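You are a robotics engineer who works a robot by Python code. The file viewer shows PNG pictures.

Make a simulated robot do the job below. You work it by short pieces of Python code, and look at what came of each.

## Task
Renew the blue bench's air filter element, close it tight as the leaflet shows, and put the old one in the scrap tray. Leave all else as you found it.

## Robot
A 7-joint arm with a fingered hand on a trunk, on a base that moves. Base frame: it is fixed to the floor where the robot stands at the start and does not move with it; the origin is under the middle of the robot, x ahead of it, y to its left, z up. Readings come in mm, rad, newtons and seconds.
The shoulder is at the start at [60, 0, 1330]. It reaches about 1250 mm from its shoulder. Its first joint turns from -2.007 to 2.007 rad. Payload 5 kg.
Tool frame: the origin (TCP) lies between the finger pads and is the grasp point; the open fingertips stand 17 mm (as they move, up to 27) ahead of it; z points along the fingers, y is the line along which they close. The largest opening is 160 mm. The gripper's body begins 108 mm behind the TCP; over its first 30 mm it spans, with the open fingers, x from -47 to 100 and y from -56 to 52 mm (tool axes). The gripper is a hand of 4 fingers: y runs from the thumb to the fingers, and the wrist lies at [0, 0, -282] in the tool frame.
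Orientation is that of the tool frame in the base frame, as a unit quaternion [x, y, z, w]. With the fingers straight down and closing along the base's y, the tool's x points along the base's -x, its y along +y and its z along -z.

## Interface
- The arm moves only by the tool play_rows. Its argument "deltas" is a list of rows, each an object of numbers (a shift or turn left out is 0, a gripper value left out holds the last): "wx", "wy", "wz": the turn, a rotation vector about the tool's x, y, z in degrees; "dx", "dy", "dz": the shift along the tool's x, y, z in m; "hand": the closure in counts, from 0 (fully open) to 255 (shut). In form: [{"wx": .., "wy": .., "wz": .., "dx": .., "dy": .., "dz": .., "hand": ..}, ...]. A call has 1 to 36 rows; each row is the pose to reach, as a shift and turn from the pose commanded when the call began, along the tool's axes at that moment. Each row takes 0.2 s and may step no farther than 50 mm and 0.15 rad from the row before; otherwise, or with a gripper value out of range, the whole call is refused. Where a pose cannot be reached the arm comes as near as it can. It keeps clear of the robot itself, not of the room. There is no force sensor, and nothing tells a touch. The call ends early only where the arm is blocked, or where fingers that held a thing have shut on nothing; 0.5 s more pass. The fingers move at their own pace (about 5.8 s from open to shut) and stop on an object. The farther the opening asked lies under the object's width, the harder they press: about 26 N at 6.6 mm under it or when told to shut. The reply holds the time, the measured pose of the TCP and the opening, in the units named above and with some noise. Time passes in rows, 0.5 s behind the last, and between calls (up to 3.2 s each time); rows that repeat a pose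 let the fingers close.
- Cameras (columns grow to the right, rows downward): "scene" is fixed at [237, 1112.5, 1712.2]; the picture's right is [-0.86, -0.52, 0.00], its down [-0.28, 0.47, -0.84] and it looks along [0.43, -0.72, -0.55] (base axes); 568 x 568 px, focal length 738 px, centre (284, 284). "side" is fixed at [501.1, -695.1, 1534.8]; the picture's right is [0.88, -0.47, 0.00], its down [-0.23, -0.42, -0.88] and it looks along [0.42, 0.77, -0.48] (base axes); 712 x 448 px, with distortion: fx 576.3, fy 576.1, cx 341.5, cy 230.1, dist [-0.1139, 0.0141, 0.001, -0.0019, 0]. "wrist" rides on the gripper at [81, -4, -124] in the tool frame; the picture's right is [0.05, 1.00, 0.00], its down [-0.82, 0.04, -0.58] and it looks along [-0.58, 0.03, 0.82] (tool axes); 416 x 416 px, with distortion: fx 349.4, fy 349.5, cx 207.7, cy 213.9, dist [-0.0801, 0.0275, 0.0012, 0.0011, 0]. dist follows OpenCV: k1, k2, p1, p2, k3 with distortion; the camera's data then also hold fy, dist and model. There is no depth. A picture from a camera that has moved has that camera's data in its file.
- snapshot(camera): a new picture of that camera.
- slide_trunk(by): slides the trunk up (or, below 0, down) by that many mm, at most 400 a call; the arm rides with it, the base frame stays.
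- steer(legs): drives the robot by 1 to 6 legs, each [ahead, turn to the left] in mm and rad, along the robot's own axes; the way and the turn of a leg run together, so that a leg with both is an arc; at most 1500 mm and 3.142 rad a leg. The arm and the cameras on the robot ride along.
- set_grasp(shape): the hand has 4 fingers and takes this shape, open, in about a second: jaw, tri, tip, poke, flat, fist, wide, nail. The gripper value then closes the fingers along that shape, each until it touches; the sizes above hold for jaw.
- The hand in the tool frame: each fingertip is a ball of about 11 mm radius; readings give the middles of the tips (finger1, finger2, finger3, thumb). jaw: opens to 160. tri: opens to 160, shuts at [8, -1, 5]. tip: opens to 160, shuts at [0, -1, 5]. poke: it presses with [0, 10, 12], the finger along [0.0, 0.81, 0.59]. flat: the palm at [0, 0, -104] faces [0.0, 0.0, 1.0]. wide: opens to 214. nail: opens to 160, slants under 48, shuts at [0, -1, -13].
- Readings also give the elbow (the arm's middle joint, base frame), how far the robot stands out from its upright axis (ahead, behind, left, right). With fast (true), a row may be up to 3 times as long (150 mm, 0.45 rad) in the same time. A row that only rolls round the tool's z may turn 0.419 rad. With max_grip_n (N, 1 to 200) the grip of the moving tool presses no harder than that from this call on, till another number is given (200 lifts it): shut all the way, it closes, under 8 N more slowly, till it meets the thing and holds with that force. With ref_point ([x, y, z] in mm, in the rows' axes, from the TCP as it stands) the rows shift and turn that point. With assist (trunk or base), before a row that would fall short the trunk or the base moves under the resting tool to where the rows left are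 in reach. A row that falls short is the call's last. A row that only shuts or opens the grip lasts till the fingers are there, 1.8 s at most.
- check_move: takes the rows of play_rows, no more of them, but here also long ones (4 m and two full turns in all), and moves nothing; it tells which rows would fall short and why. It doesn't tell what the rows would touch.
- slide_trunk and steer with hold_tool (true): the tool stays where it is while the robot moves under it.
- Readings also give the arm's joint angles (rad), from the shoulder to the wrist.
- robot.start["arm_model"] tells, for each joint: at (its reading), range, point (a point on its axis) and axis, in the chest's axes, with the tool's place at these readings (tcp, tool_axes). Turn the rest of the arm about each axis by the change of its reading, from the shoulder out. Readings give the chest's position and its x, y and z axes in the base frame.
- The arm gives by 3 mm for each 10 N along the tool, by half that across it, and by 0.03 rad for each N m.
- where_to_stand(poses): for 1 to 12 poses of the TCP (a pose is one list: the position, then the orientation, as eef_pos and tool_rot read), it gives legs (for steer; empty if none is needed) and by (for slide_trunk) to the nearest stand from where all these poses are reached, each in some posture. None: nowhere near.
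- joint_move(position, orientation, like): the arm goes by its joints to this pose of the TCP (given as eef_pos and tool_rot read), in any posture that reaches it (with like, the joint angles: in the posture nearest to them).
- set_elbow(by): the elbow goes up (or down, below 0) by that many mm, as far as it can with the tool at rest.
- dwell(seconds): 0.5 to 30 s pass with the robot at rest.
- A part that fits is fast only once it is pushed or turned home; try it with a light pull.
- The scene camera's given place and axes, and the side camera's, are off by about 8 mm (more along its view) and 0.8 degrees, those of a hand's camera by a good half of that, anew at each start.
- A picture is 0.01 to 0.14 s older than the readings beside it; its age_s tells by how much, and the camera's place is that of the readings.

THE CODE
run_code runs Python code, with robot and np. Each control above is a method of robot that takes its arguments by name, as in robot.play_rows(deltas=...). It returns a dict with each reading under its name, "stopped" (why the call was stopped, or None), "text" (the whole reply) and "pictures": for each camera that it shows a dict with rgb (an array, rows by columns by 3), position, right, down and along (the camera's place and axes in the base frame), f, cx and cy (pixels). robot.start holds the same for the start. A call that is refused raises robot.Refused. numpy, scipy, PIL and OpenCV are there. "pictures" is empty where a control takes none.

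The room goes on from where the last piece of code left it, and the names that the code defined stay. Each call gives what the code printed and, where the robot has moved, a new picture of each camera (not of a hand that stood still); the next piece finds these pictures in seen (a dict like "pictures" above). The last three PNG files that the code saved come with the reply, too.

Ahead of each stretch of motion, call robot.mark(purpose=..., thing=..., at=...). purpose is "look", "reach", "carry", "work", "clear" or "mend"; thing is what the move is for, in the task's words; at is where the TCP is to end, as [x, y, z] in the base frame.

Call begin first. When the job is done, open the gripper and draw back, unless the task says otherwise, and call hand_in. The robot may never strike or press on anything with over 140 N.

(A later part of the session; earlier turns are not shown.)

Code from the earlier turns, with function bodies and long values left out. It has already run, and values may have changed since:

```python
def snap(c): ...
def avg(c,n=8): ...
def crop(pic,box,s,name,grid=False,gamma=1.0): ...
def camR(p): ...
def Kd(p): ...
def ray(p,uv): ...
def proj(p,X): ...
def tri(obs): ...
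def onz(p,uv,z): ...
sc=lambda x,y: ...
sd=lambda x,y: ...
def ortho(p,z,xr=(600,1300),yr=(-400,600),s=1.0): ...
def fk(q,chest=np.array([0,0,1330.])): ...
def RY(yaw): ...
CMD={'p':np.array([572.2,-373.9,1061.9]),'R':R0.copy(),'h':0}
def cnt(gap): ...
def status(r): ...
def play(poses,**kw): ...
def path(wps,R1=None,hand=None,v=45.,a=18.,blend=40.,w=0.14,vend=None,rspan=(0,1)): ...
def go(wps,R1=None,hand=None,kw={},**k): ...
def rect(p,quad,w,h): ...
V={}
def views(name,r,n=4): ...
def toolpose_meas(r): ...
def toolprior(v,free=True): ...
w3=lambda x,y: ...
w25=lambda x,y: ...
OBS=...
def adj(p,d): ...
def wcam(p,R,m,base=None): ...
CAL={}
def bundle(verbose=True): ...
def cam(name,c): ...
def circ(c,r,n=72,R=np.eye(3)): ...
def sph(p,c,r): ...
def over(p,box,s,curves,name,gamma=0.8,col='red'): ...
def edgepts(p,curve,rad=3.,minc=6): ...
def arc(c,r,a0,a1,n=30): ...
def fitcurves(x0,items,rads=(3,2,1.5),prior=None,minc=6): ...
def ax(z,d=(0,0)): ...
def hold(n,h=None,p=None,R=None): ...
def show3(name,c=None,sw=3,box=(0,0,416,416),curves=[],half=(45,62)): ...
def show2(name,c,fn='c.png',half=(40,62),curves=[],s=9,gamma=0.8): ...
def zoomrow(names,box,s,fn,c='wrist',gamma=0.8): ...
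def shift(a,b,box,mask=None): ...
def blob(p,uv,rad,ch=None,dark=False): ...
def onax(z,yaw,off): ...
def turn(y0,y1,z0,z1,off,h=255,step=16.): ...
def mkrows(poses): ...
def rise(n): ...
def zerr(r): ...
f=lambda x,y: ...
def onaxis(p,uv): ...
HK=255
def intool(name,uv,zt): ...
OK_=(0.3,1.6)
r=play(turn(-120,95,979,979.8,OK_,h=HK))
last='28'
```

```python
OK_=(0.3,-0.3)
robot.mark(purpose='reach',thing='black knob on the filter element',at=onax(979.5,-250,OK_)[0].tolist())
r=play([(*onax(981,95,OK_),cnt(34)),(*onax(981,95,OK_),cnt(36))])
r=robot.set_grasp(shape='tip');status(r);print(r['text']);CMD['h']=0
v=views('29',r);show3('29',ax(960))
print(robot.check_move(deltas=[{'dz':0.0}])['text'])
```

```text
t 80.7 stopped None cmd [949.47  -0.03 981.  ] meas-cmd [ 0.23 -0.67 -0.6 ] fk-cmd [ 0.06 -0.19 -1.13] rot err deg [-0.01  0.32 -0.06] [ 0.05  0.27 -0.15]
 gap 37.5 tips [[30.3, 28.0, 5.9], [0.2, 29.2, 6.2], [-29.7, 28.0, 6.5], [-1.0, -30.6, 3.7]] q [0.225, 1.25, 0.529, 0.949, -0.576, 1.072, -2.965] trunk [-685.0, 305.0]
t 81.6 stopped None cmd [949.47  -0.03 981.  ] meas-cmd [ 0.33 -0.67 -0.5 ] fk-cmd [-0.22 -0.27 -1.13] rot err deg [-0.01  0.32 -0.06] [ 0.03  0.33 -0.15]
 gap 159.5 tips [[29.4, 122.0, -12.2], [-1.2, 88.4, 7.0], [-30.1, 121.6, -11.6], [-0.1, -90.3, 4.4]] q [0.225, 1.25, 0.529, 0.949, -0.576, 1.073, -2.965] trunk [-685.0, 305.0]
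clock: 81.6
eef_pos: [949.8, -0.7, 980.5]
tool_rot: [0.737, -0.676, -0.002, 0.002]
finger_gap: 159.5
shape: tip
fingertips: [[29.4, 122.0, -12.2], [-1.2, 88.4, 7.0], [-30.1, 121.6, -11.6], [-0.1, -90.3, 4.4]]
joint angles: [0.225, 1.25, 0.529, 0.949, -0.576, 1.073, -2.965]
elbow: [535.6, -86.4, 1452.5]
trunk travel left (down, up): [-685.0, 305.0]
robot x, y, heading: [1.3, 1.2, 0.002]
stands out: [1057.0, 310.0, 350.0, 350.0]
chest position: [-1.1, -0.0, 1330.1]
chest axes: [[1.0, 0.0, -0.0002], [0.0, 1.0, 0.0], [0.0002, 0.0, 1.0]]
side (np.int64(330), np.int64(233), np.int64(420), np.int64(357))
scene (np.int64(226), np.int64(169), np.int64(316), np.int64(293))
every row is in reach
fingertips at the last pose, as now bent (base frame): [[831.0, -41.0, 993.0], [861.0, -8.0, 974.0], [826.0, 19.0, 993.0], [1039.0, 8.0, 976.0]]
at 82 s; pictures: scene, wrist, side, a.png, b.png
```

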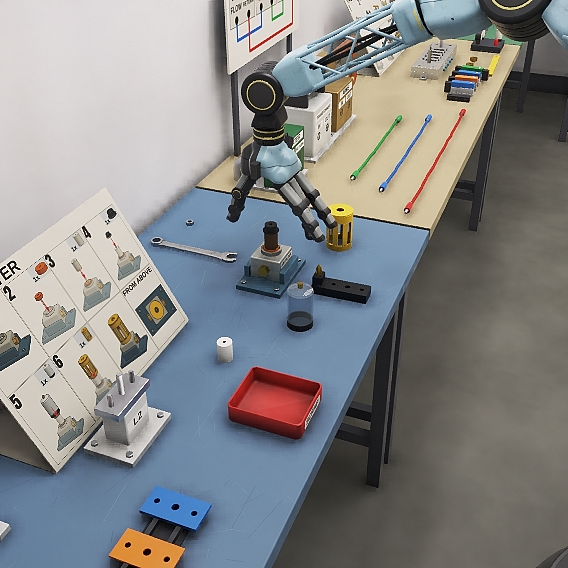

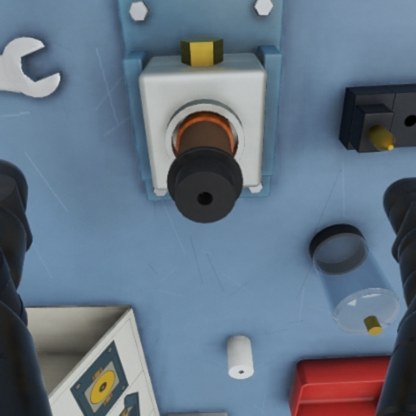

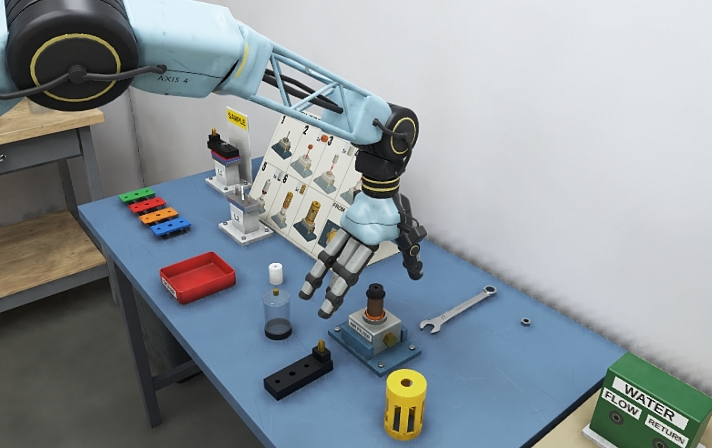

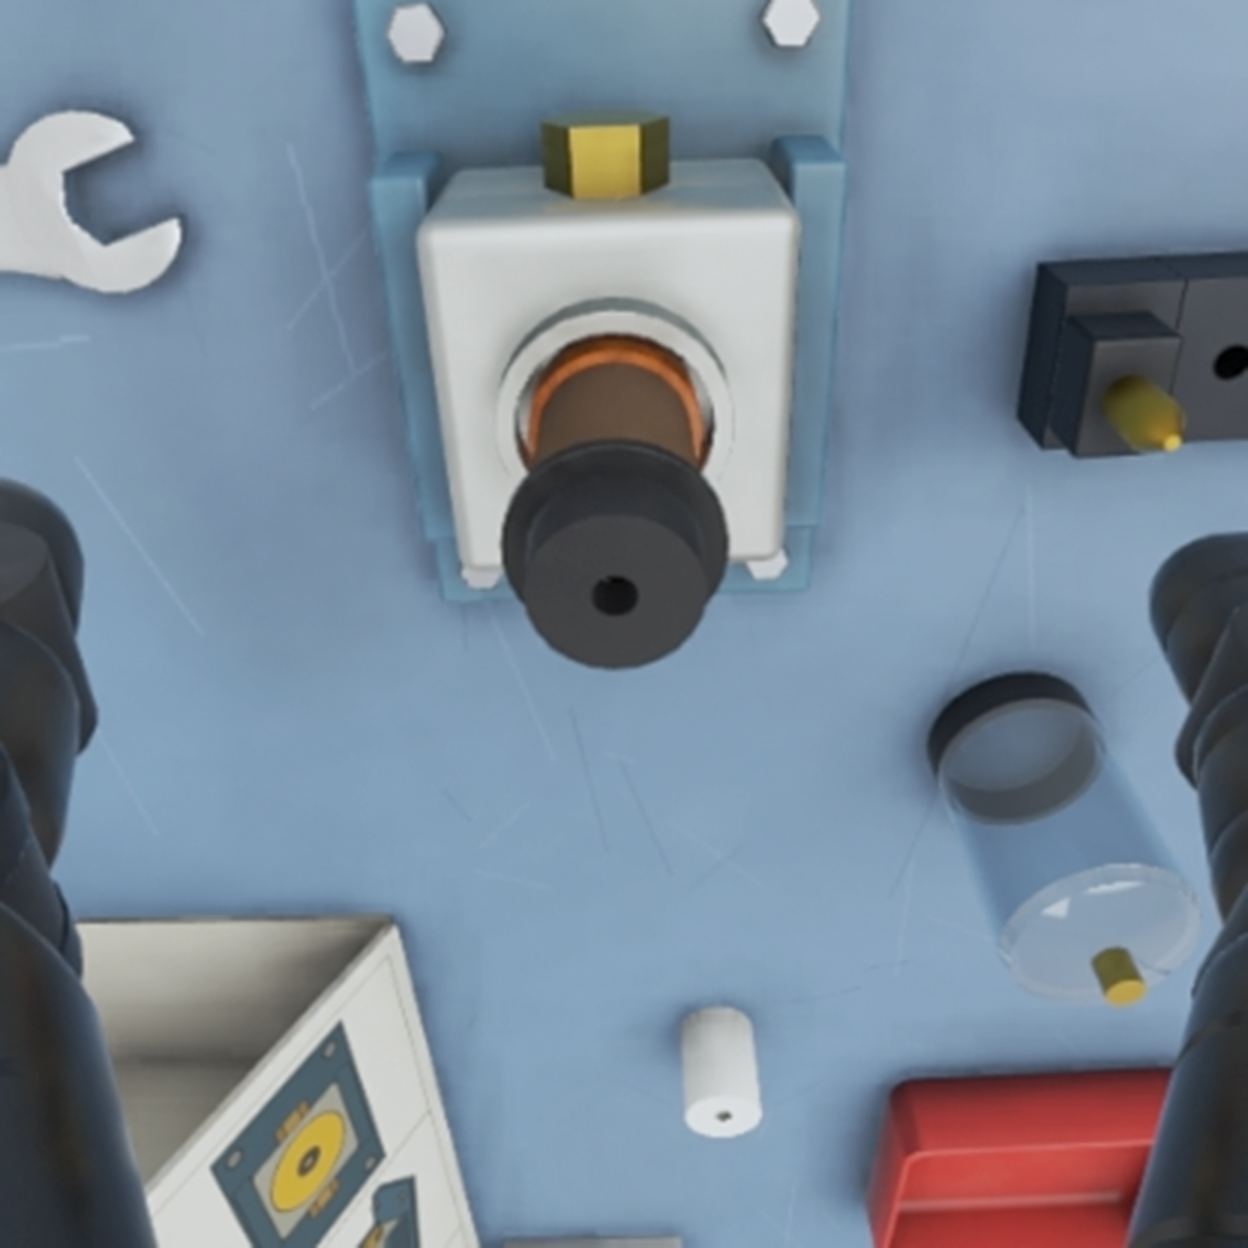

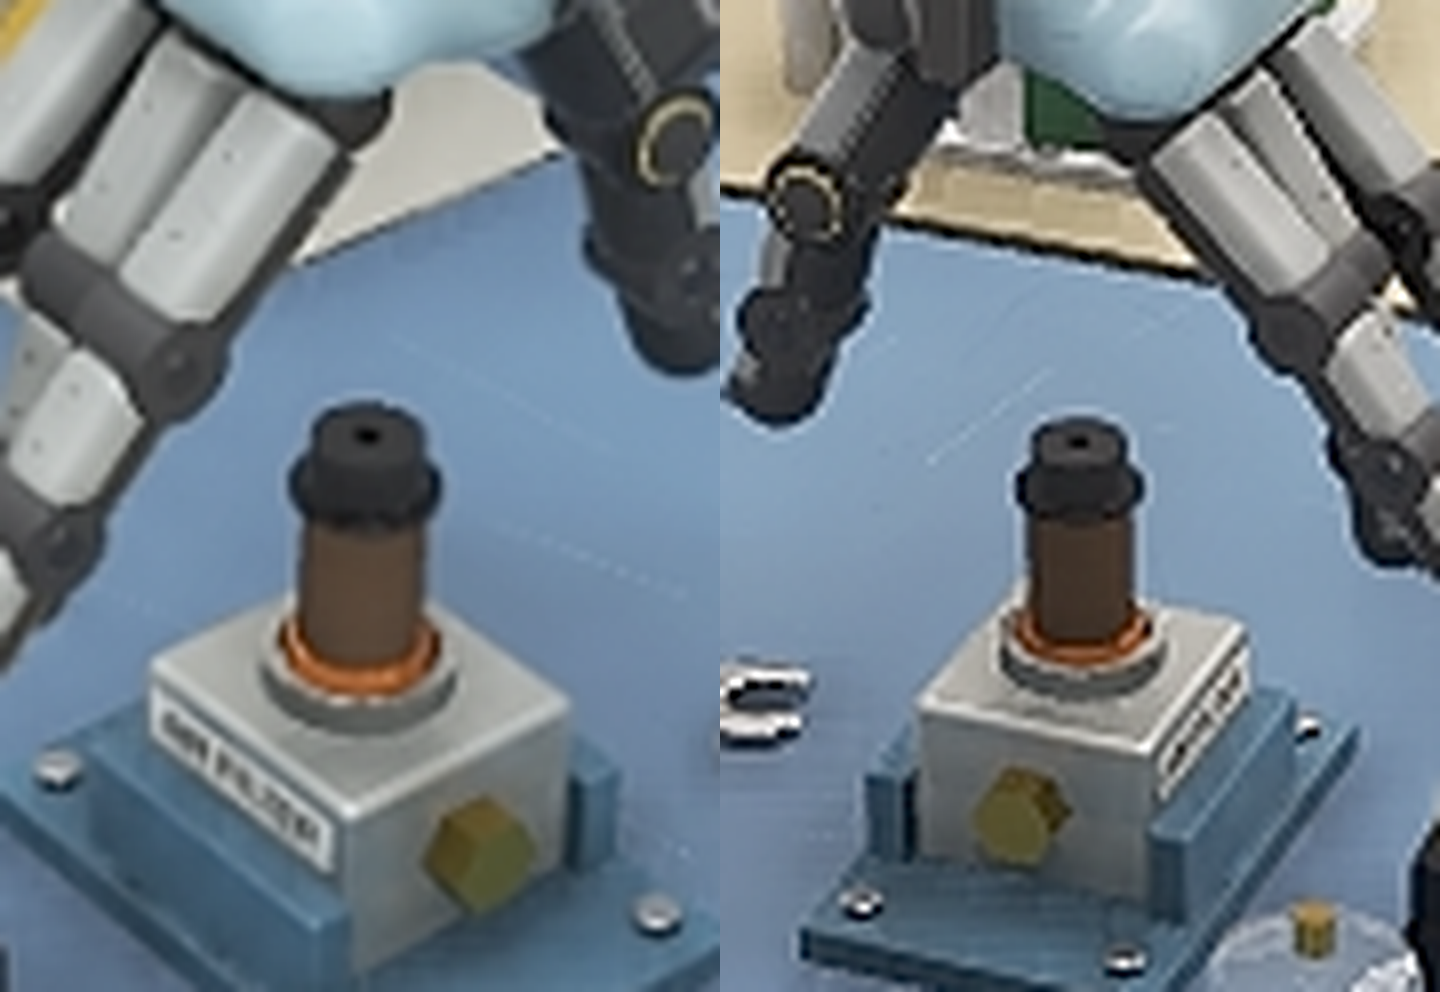

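```python
def krise(n):
    a=shift(V['22']['side'],V[n]['side'],(363,281,389,294));b=shift(V['24']['scene'],V[n]['scene'],(262,220,278,231))
    ka=(proj(CAL['C']['side'],ax(978))-proj(CAL['C']['side'],ax(977)))[0,1];kb=(proj(CAL['C']['scene'],ax(978))-proj(CAL['C']['scene'],ax(977)))[0,1]
    print(n,'knob rise mm side',(a[1]/ka).round(2),'scene',(b[1]/kb).round(2),a,b)
krise('29')
OBS['sFR']['29']=w3(791,20);OBS['sBR']['29']=w3(416,33);OBS['elem']['29']=w3(724,1116);OBS['pin']['29']=w3(1172,442);OBS['h1']['29']=w3(1231,362)
OBS['knob29']={'29':w3(615,596),'side':(330+368/8,233+435/8),'scene':(226+(1078-720)/8,169+441/8)}
bundle(False);print(CAL['X']['knob'],CAL['X']['knob29'],CAL['X']['elem'],CAL['T']['29'][0]-CMD['p'])
OK_=(0.3,-0.5)
ps=turn(95,-255,981,978.5,OK_,h=cnt(38),step=19)
r=play(ps+[ps[-1]]);v=views('30',r);show3('30',ax(960))
```

```text
29 knob rise mm side 1.08 scene 1.11 [-0.06 -0.52] [-0.03 -0.48]
scene [-5.51 -8.79  4.48] [ 0.95 -0.22  0.32] +- [3.39 2.95 3.71] [0.1  0.12 0.11]
side [-2.48  4.58  4.51] [-0.03 -0.14 -0.73] +- [2.65 2.7  3.03] [0.14 0.14 0.16]
mount [-4.47  1.63  4.49] [-0.15  0.2   0.81] +- [0.35 0.21 0.99] [0.04 0.08 0.09]
[949.9   -0.36 977.41] [950.02  -0.27 977.9 ] [876.45 274.83 890.  ] [ 0.22 -0.61 -1.03]
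t 86.3 stopped None cmd [949.24  -0.14 978.5 ] meas-cmd [-1.04  0.44 -0.2 ] fk-cmd [0.74 0.93 0.41] rot err deg [ 0.07  0.09 -0.05] [ 0.06 -0.09  0.08]
 gap 38.8 tips [[30.1, 125.1, -14.8], [-0.5, 29.8, 6.1], [-30.1, 125.4, -14.7], [-0.4, -31.8, 4.2]] q [-0.257, 1.267, -0.609, 0.956, 0.667, 1.084, 2.578] trunk [-685.0, 305.0]
side (np.int64(330), np.int64(233), np.int64(420), np.int64(357))
scene (np.int64(226), np.int64(169), np.int64(316), np.int64(293))
at 86 s; pictures: scene, wrist, side, a.png, b.png
```

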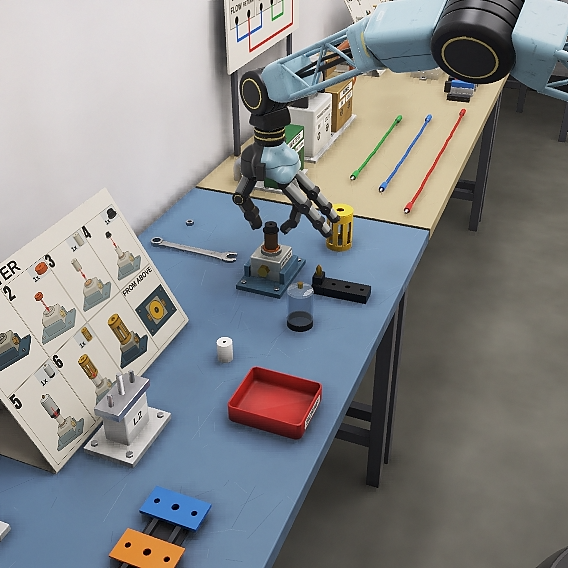

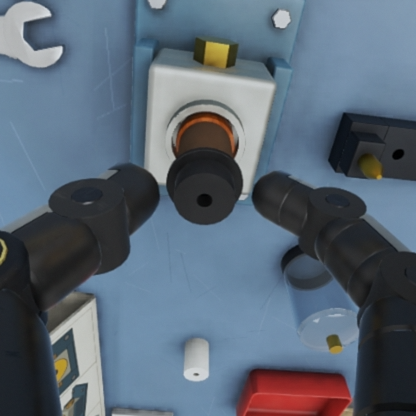

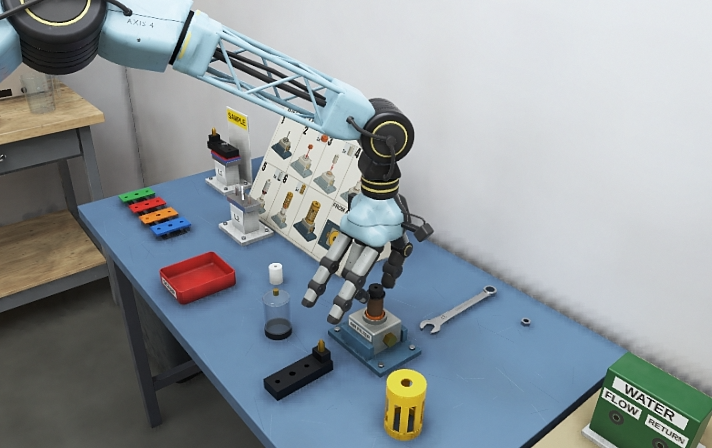

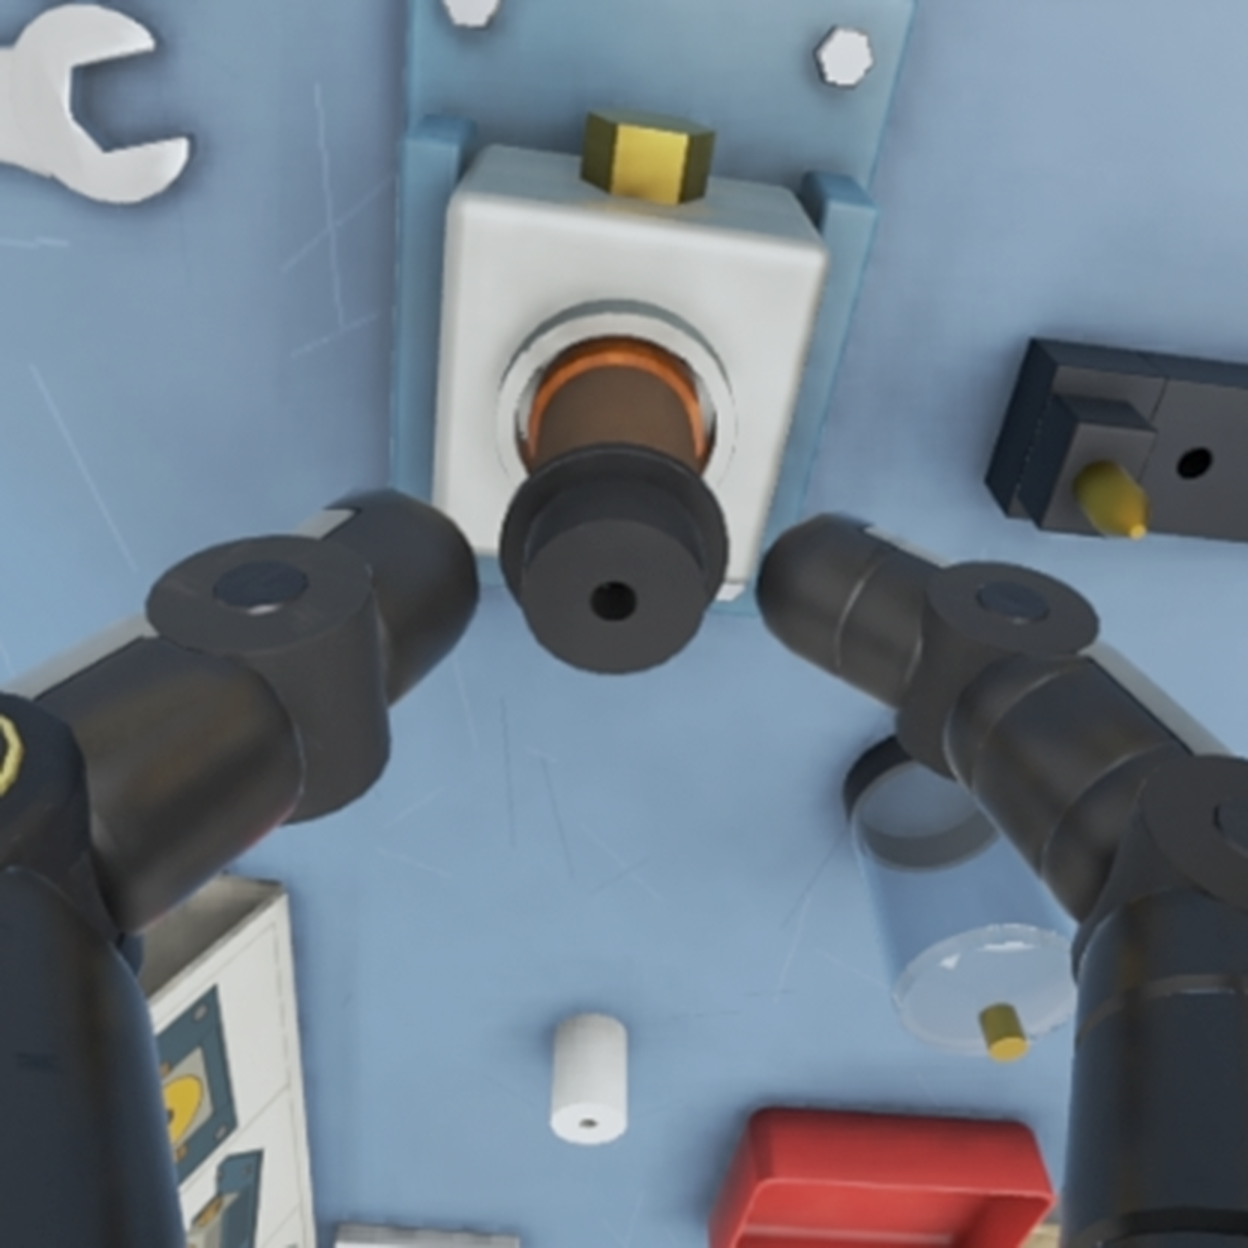

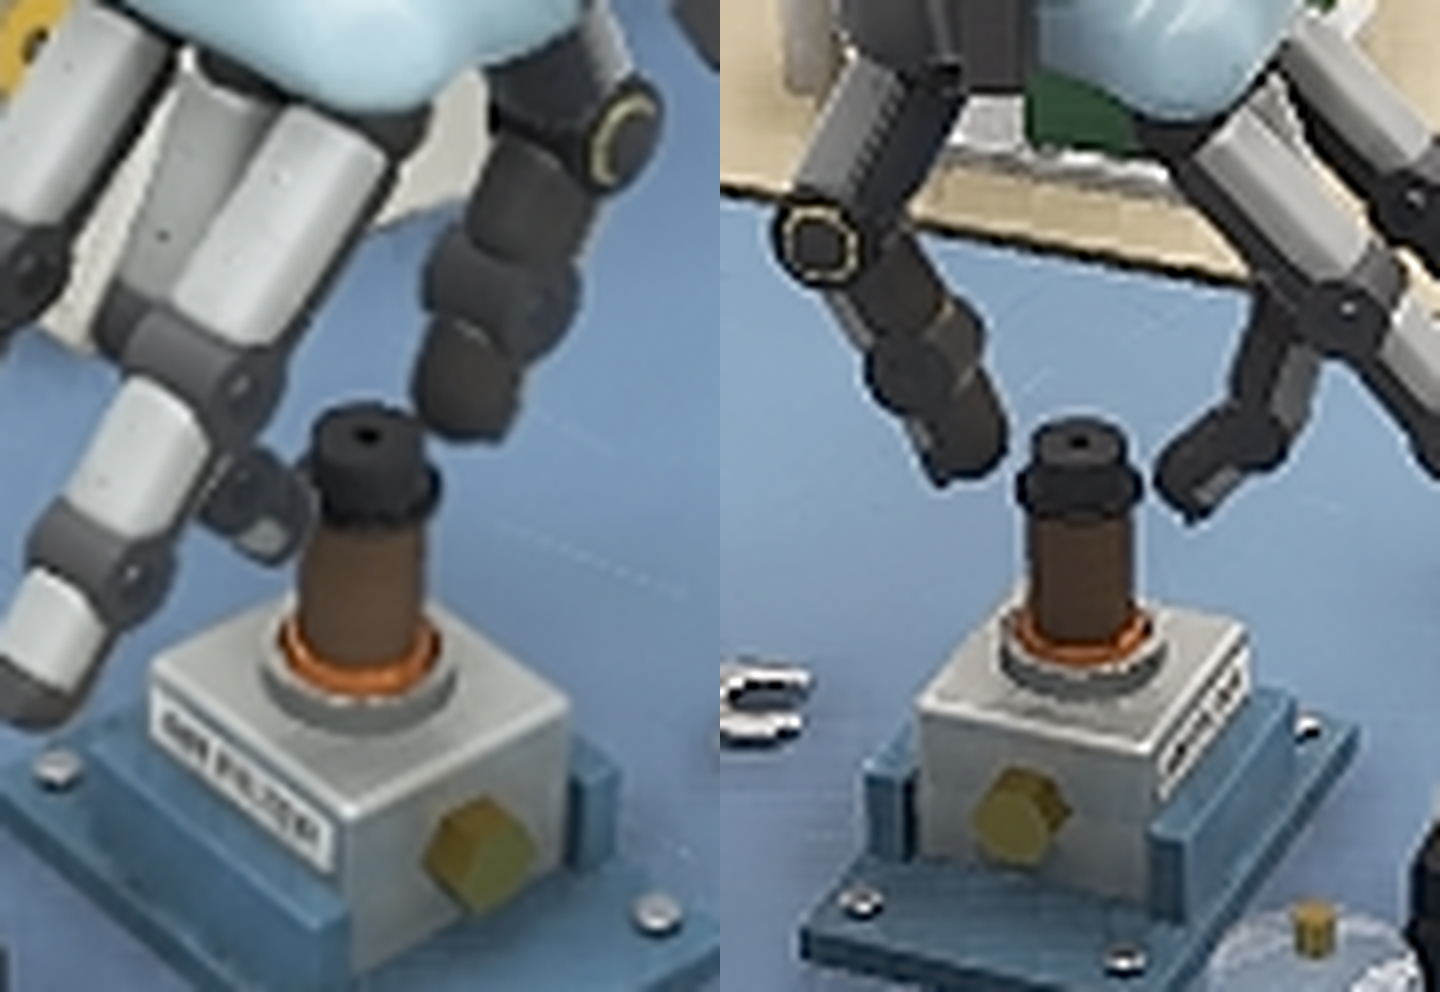

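```python
robot.mark(purpose='work',thing='black knob on the filter element',at=onax(981.5,95,OK_)[0].tolist())
HK=255
r=play(hold(1,HK));v=views('31',r)
r=play(turn(-255,-90,979.5,981,OK_,h=HK,step=18));YAW=-90;print(zerr(r));v=views('32',r);last='32';krise(last)
show3(last,ax(960));zoomrow(['30','31',last],(165,130,245,240),6,'c.png',gamma=0.5)
```

```text
t 87.8 stopped None cmd [949.24  -0.14 978.5 ] meas-cmd [-1.04  0.44 -0.4 ] fk-cmd [-0.31  1.25 -0.97] rot err deg [0.05 0.25 0.11] [0.09 0.13 0.11]
 gap 22.8 tips [[30.1, 117.8, -10.4], [-0.2, 20.7, 5.7], [-30.1, 118.7, -8.5], [0.1, -23.7, 3.8]] q [-0.257, 1.269, -0.609, 0.955, 0.667, 1.087, 2.578] trunk [-685.0, 305.0]
t 90.7 stopped None cmd [950.3  -0.6 981. ] meas-cmd [ 0.2  1.6 -1.4] fk-cmd [-0.27  1.03 -0.87] rot err deg [-0.16 -0.49  0.16] [-0.12 -0.49  0.24]
 gap 19.5 tips [[29.7, 96.8, 2.5], [-0.1, 17.6, 4.7], [-30.1, 97.1, 2.8], [0.6, -21.4, 3.7]] q [-0.03, 1.185, -0.065, 0.967, 0.07, 0.983, -0.037] trunk [-685.0, 305.0]
-1.136105742986274
32 knob rise mm side 4.71 scene 2.33 [ 5.69 -2.27] [-1.44 -1.  ]
side (np.int64(330), np.int64(233), np.int64(420), np.int64(357))
scene (np.int64(226), np.int64(169), np.int64(316), np.int64(293))
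at 91 s; pictures: scene, wrist, side, a.png, b.png, c.png
```

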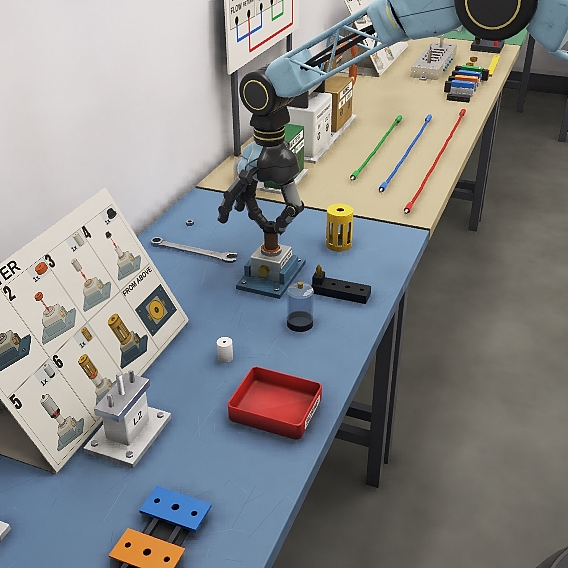

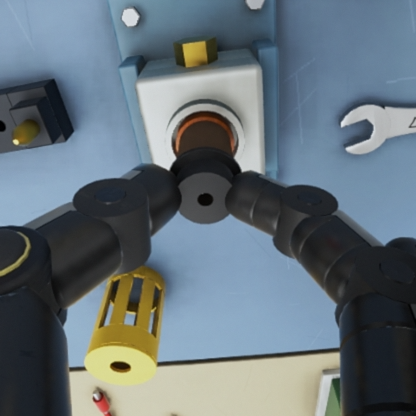

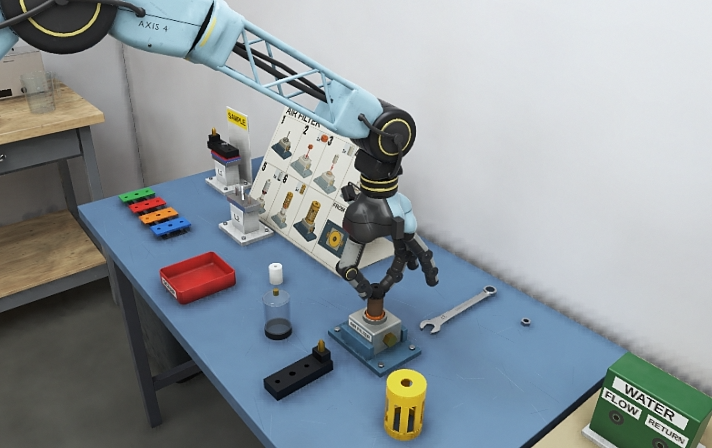

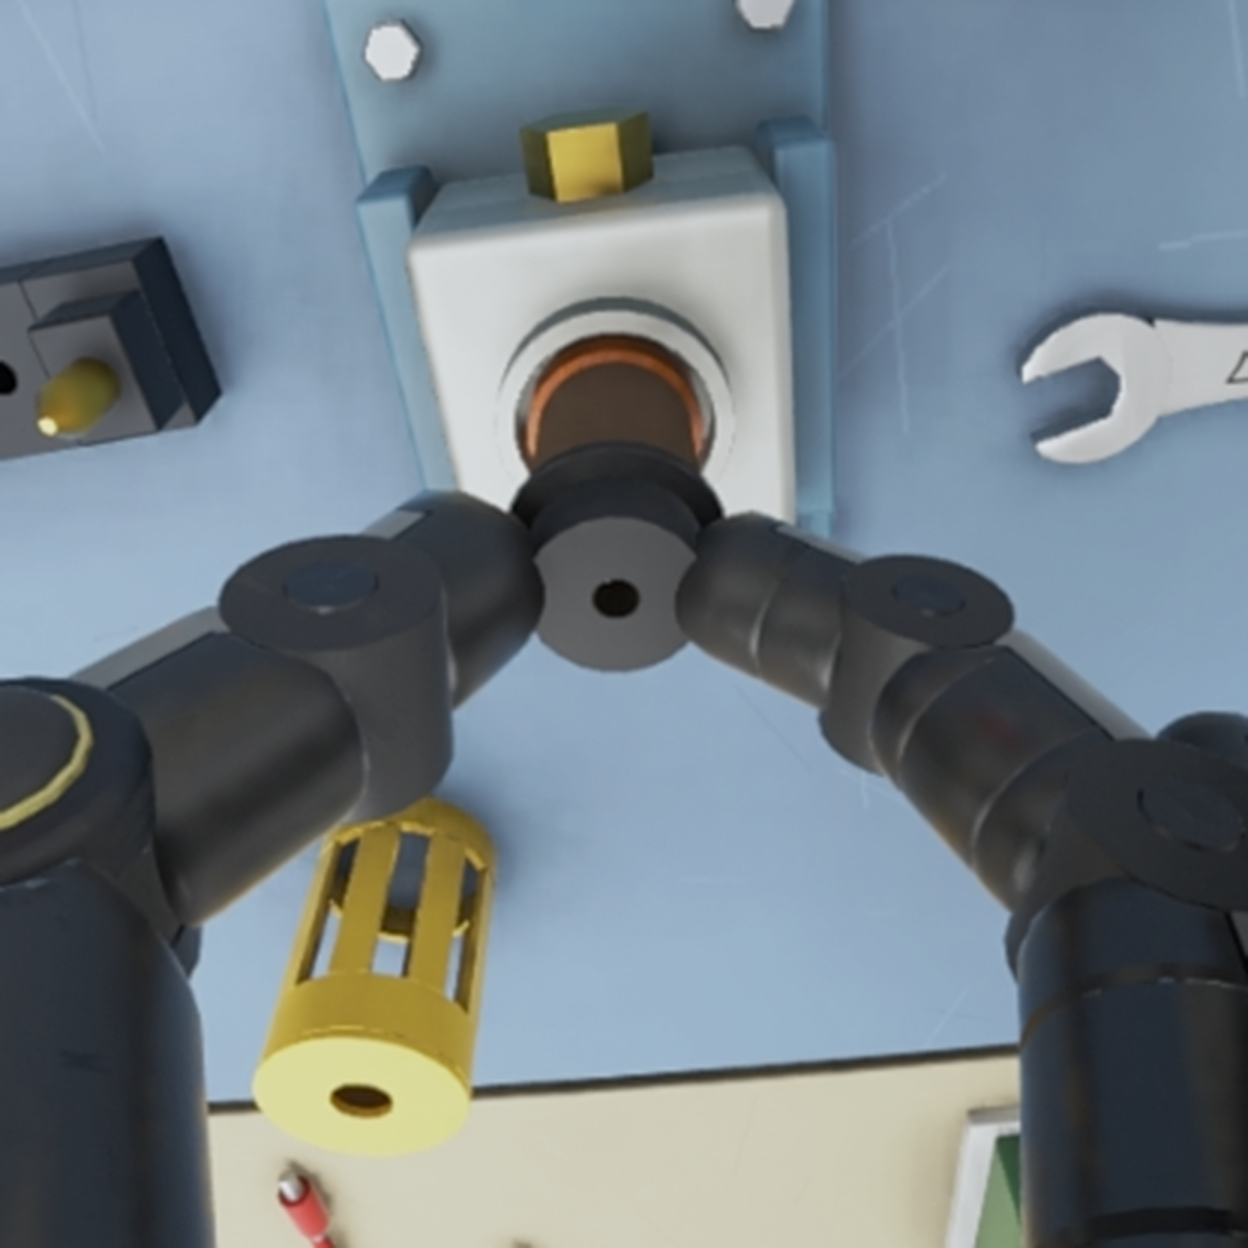

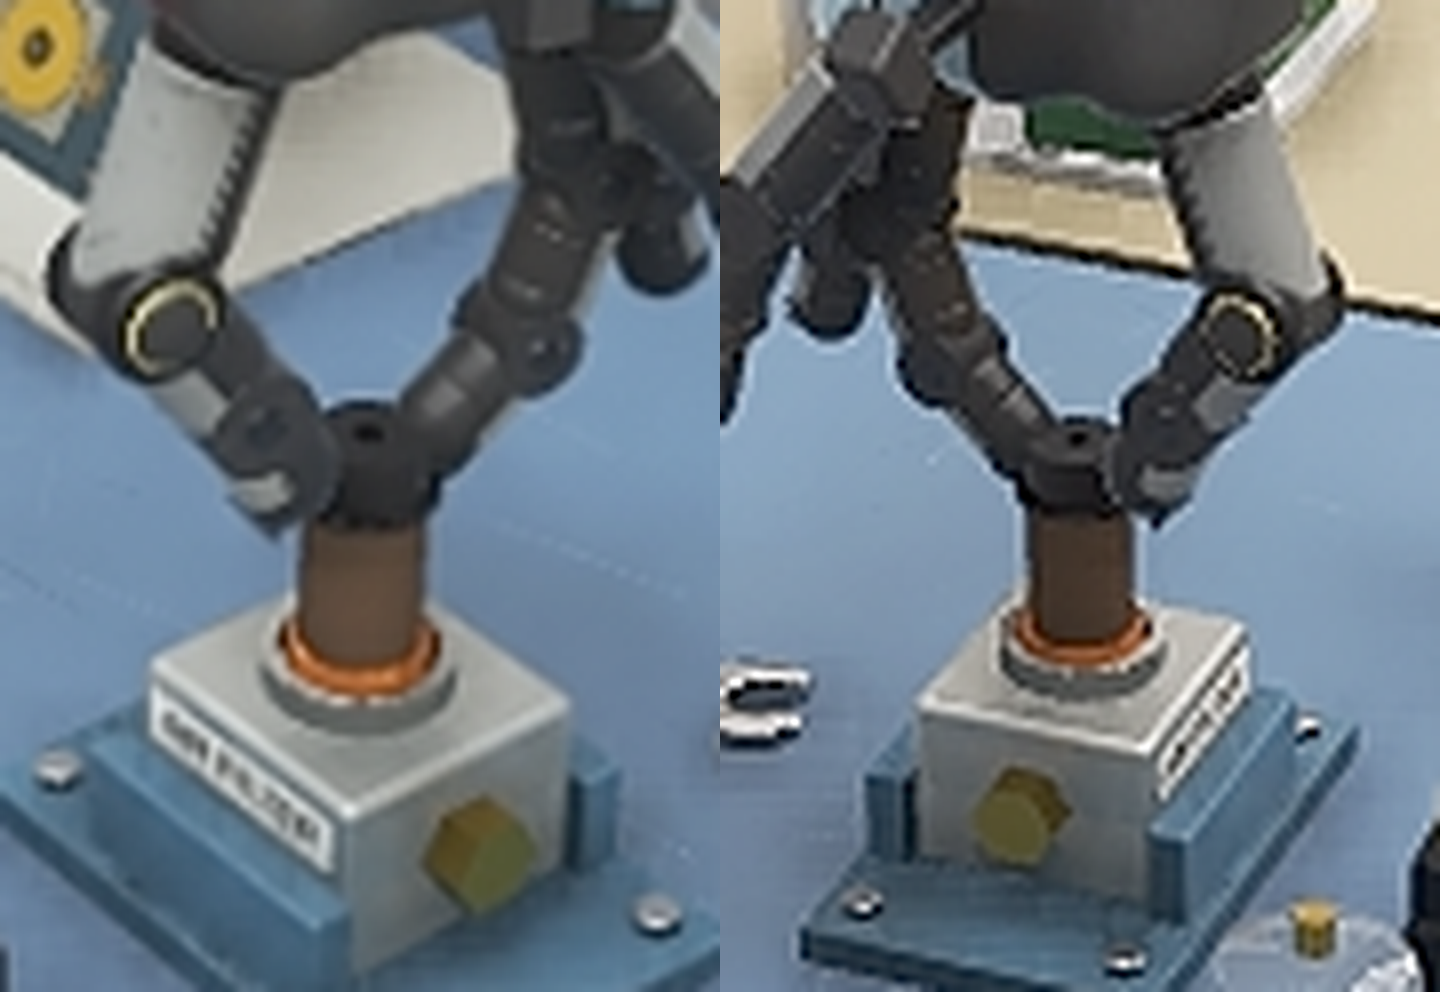

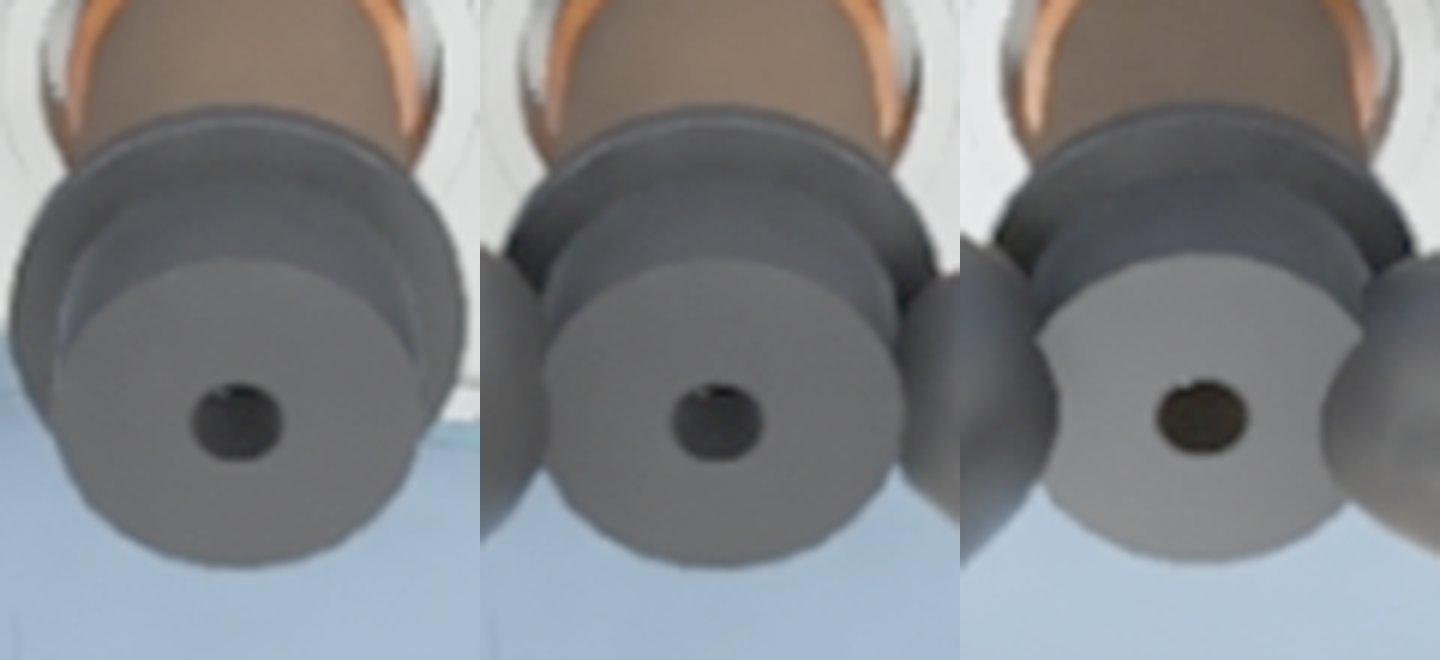

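```python
r=play(turn(-90,98,981,982.3,OK_,h=HK,step=18));YAW=98;print(zerr(r));v=views('33',r);last='33'
show3(last,ax(960));zoomrow(['31','32',last],(165,130,245,240),6,'c.png',gamma=0.5)
print(r.get("joints allow a turn about the tool's z of"))
```

```text
t 93.5 stopped None cmd [949.26  -0.07 982.3 ] meas-cmd [ 0.04  2.07 -2.9 ] fk-cmd [ 0.65  0.11 -1.02] rot err deg [0.14 0.33 0.19] [0.17 0.22 0.15]
 gap 20.0 tips [[29.9, 95.8, 4.6], [-0.1, 17.6, 4.7], [-29.5, 94.8, 4.1], [0.6, -21.4, 3.7]] q [0.23, 1.251, 0.541, 0.949, -0.586, 1.075, -3.019] trunk [-685.0, 305.0]
-1.9576927097809858
side (np.int64(330), np.int64(233), np.int64(420), np.int64(357))
scene (np.int64(226), np.int64(169), np.int64(316), np.int64(293))
[6.283, 0.0]
at 94 s; pictures: scene, wrist, side, a.png, b.png, c.png
```

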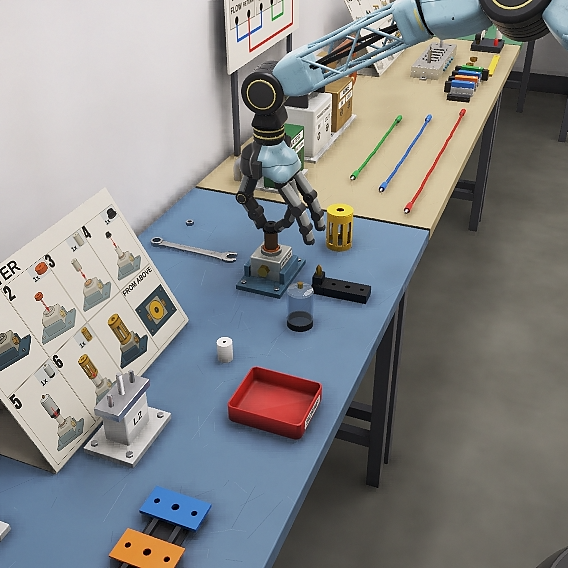

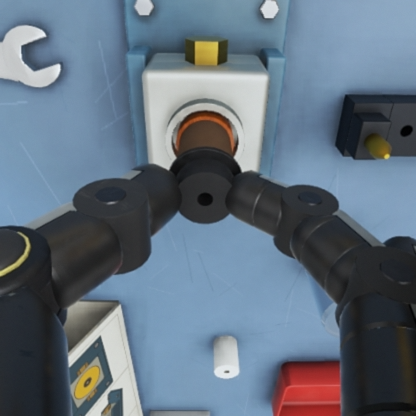

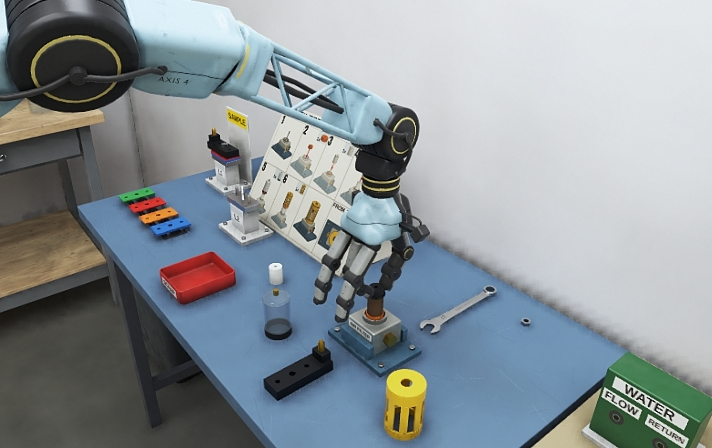

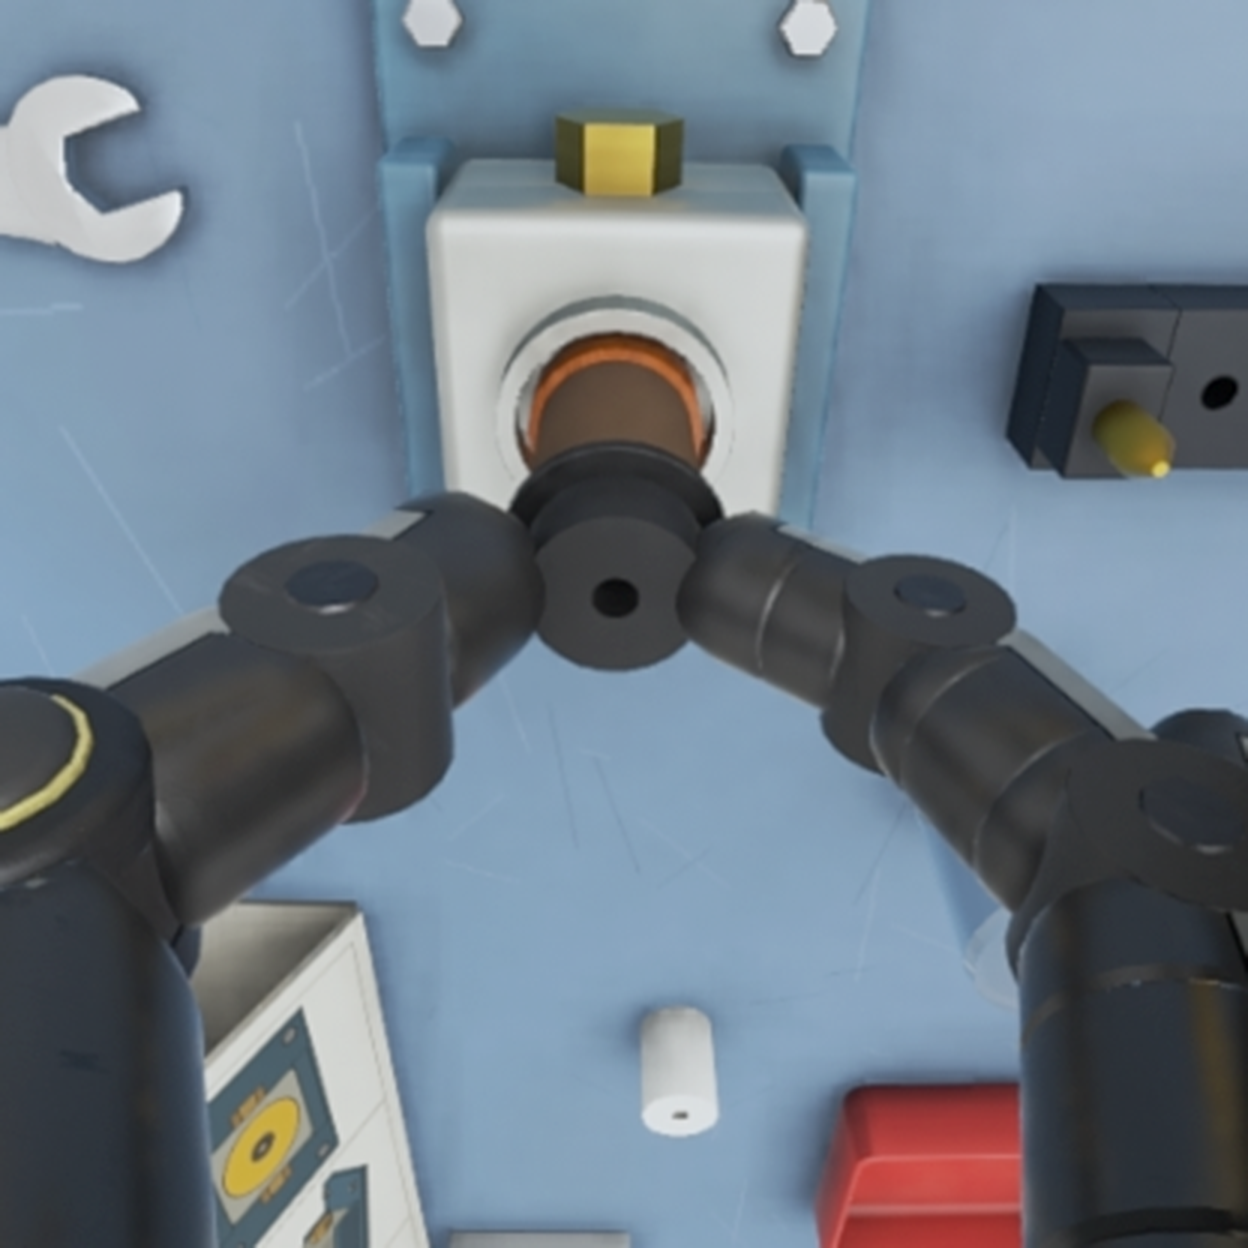

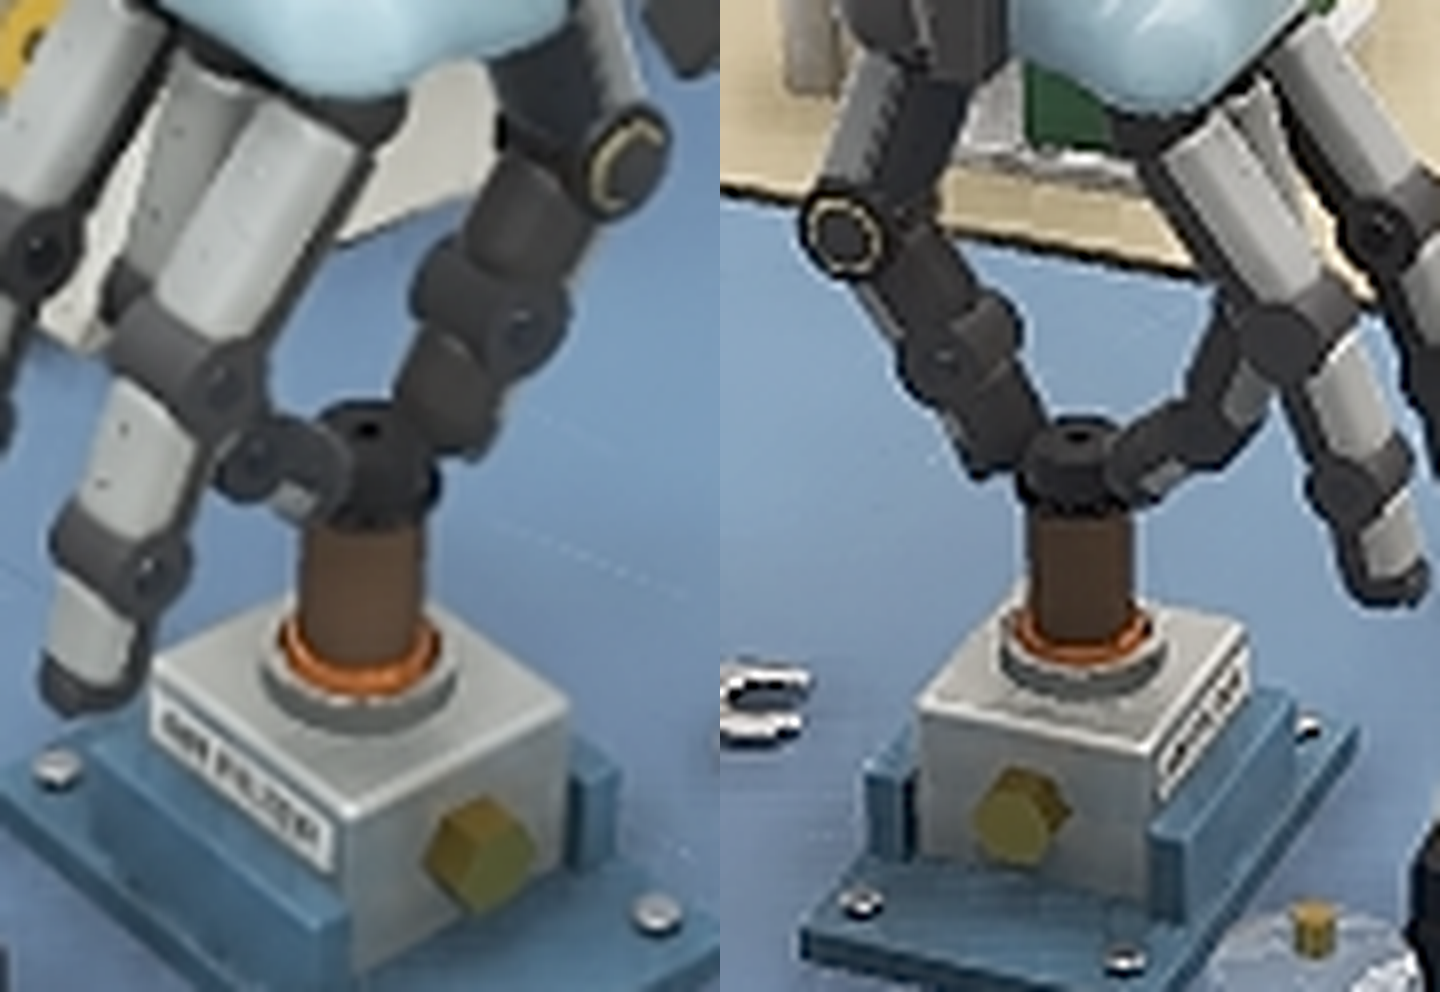

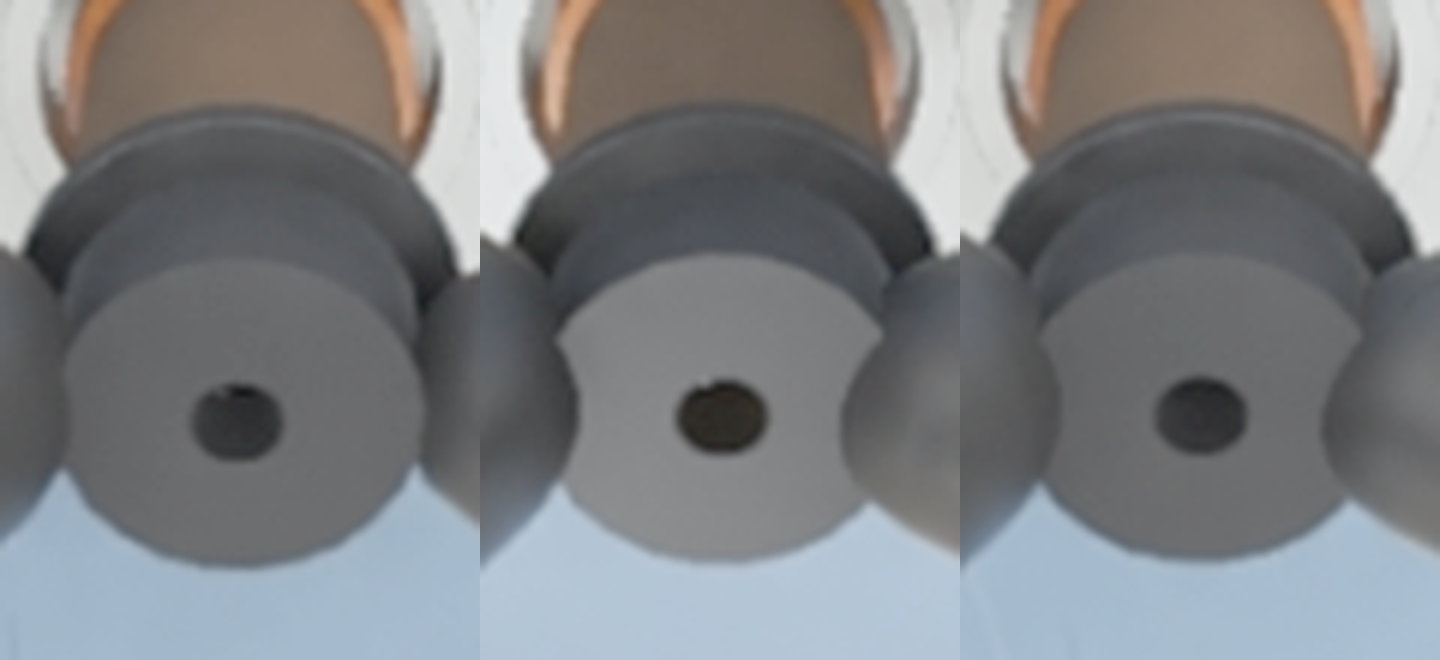

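```python
HK=cnt(12)
robot.mark(purpose='reach',thing='black knob on the filter element',at=onax(979.5,-255,OK_)[0].tolist())
r=play([(*onax(980,98,OK_),255),(*onax(980,98,OK_),cnt(38))])
assert r['finger_gap']>33
ps=turn(98,-255,980,979.5,OK_,h=cnt(38),step=22.5)
r=play(ps);v=views('34',r);krise('34')
robot.mark(purpose='work',thing='black knob on the filter element',at=onax(983,-90,OK_)[0].tolist())
r=play(hold(1,HK)+turn(-255,-170,980.5,982.8,OK_,h=HK,step=18));YAW=-170;print(zerr(r));v=views('35',r);last='35'
show3(last,ax(960));zoomrow(['33','34',last],(165,130,245,240),6,'c.png',gamma=0.5)
```

```text
t 95.4 stopped None cmd [949.26  -0.07 980.  ] meas-cmd [0.84 0.77 0.8 ] fk-cmd [ 0.1   1.03 -0.73] rot err deg [ 0.16  0.01 -0.3 ] [ 0.2   0.04 -0.15]
 gap 40.7 tips [[30.2, 122.1, -12.5], [-0.4, 29.9, 6.1], [-31.2, 124.2, -14.4], [0.1, -32.5, 3.8]] q [0.23, 1.25, 0.539, 0.956, -0.586, 1.066, -3.011] trunk [-685.0, 305.0]
t 99.7 stopped None cmd [949.24  -0.14 979.5 ] meas-cmd [0.36 0.84 0.9 ] fk-cmd [ 0.21 -0.83  0.71] rot err deg [ 0.09 -0.07 -0.14] [ 0.22 -0.12 -0.21]
 gap 40.7 tips [[29.4, 123.0, -12.9], [-0.4, 29.9, 6.1], [-29.7, 122.0, -12.2], [0.1, -32.5, 3.8]] q [-0.246, 1.258, -0.585, 0.96, 0.644, 1.077, 2.588] trunk [-685.0, 305.0]
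34 knob rise mm side 1.51 scene 2.08 [ 0.07 -0.73] [ 0.02 -0.89]
t 102.2 stopped None cmd [949.59  -0.84 982.8 ] meas-cmd [-1.29  0.94 -3.4 ] fk-cmd [ 0.44  0.44 -1.48] rot err deg [-0.12  0.1   0.33] [-0.04 -0.06  0.26]
 gap 23.8 tips [[29.9, 108.8, -2.4], [0.3, 19.6, 4.7], [-30.2, 95.0, 4.1], [0.1, -23.1, 2.9]] q [-0.143, 1.21, -0.328, 0.956, 0.36, 1.023, 1.222] trunk [-685.0, 305.0]
-2.437612556425165
side (np.int64(330), np.int64(233), np.int64(420), np.int64(357))
scene (np.int64(226), np.int64(169), np.int64(316), np.int64(293))
at 102 s; pictures: scene, wrist, side, a.png, b.png, c.png
```

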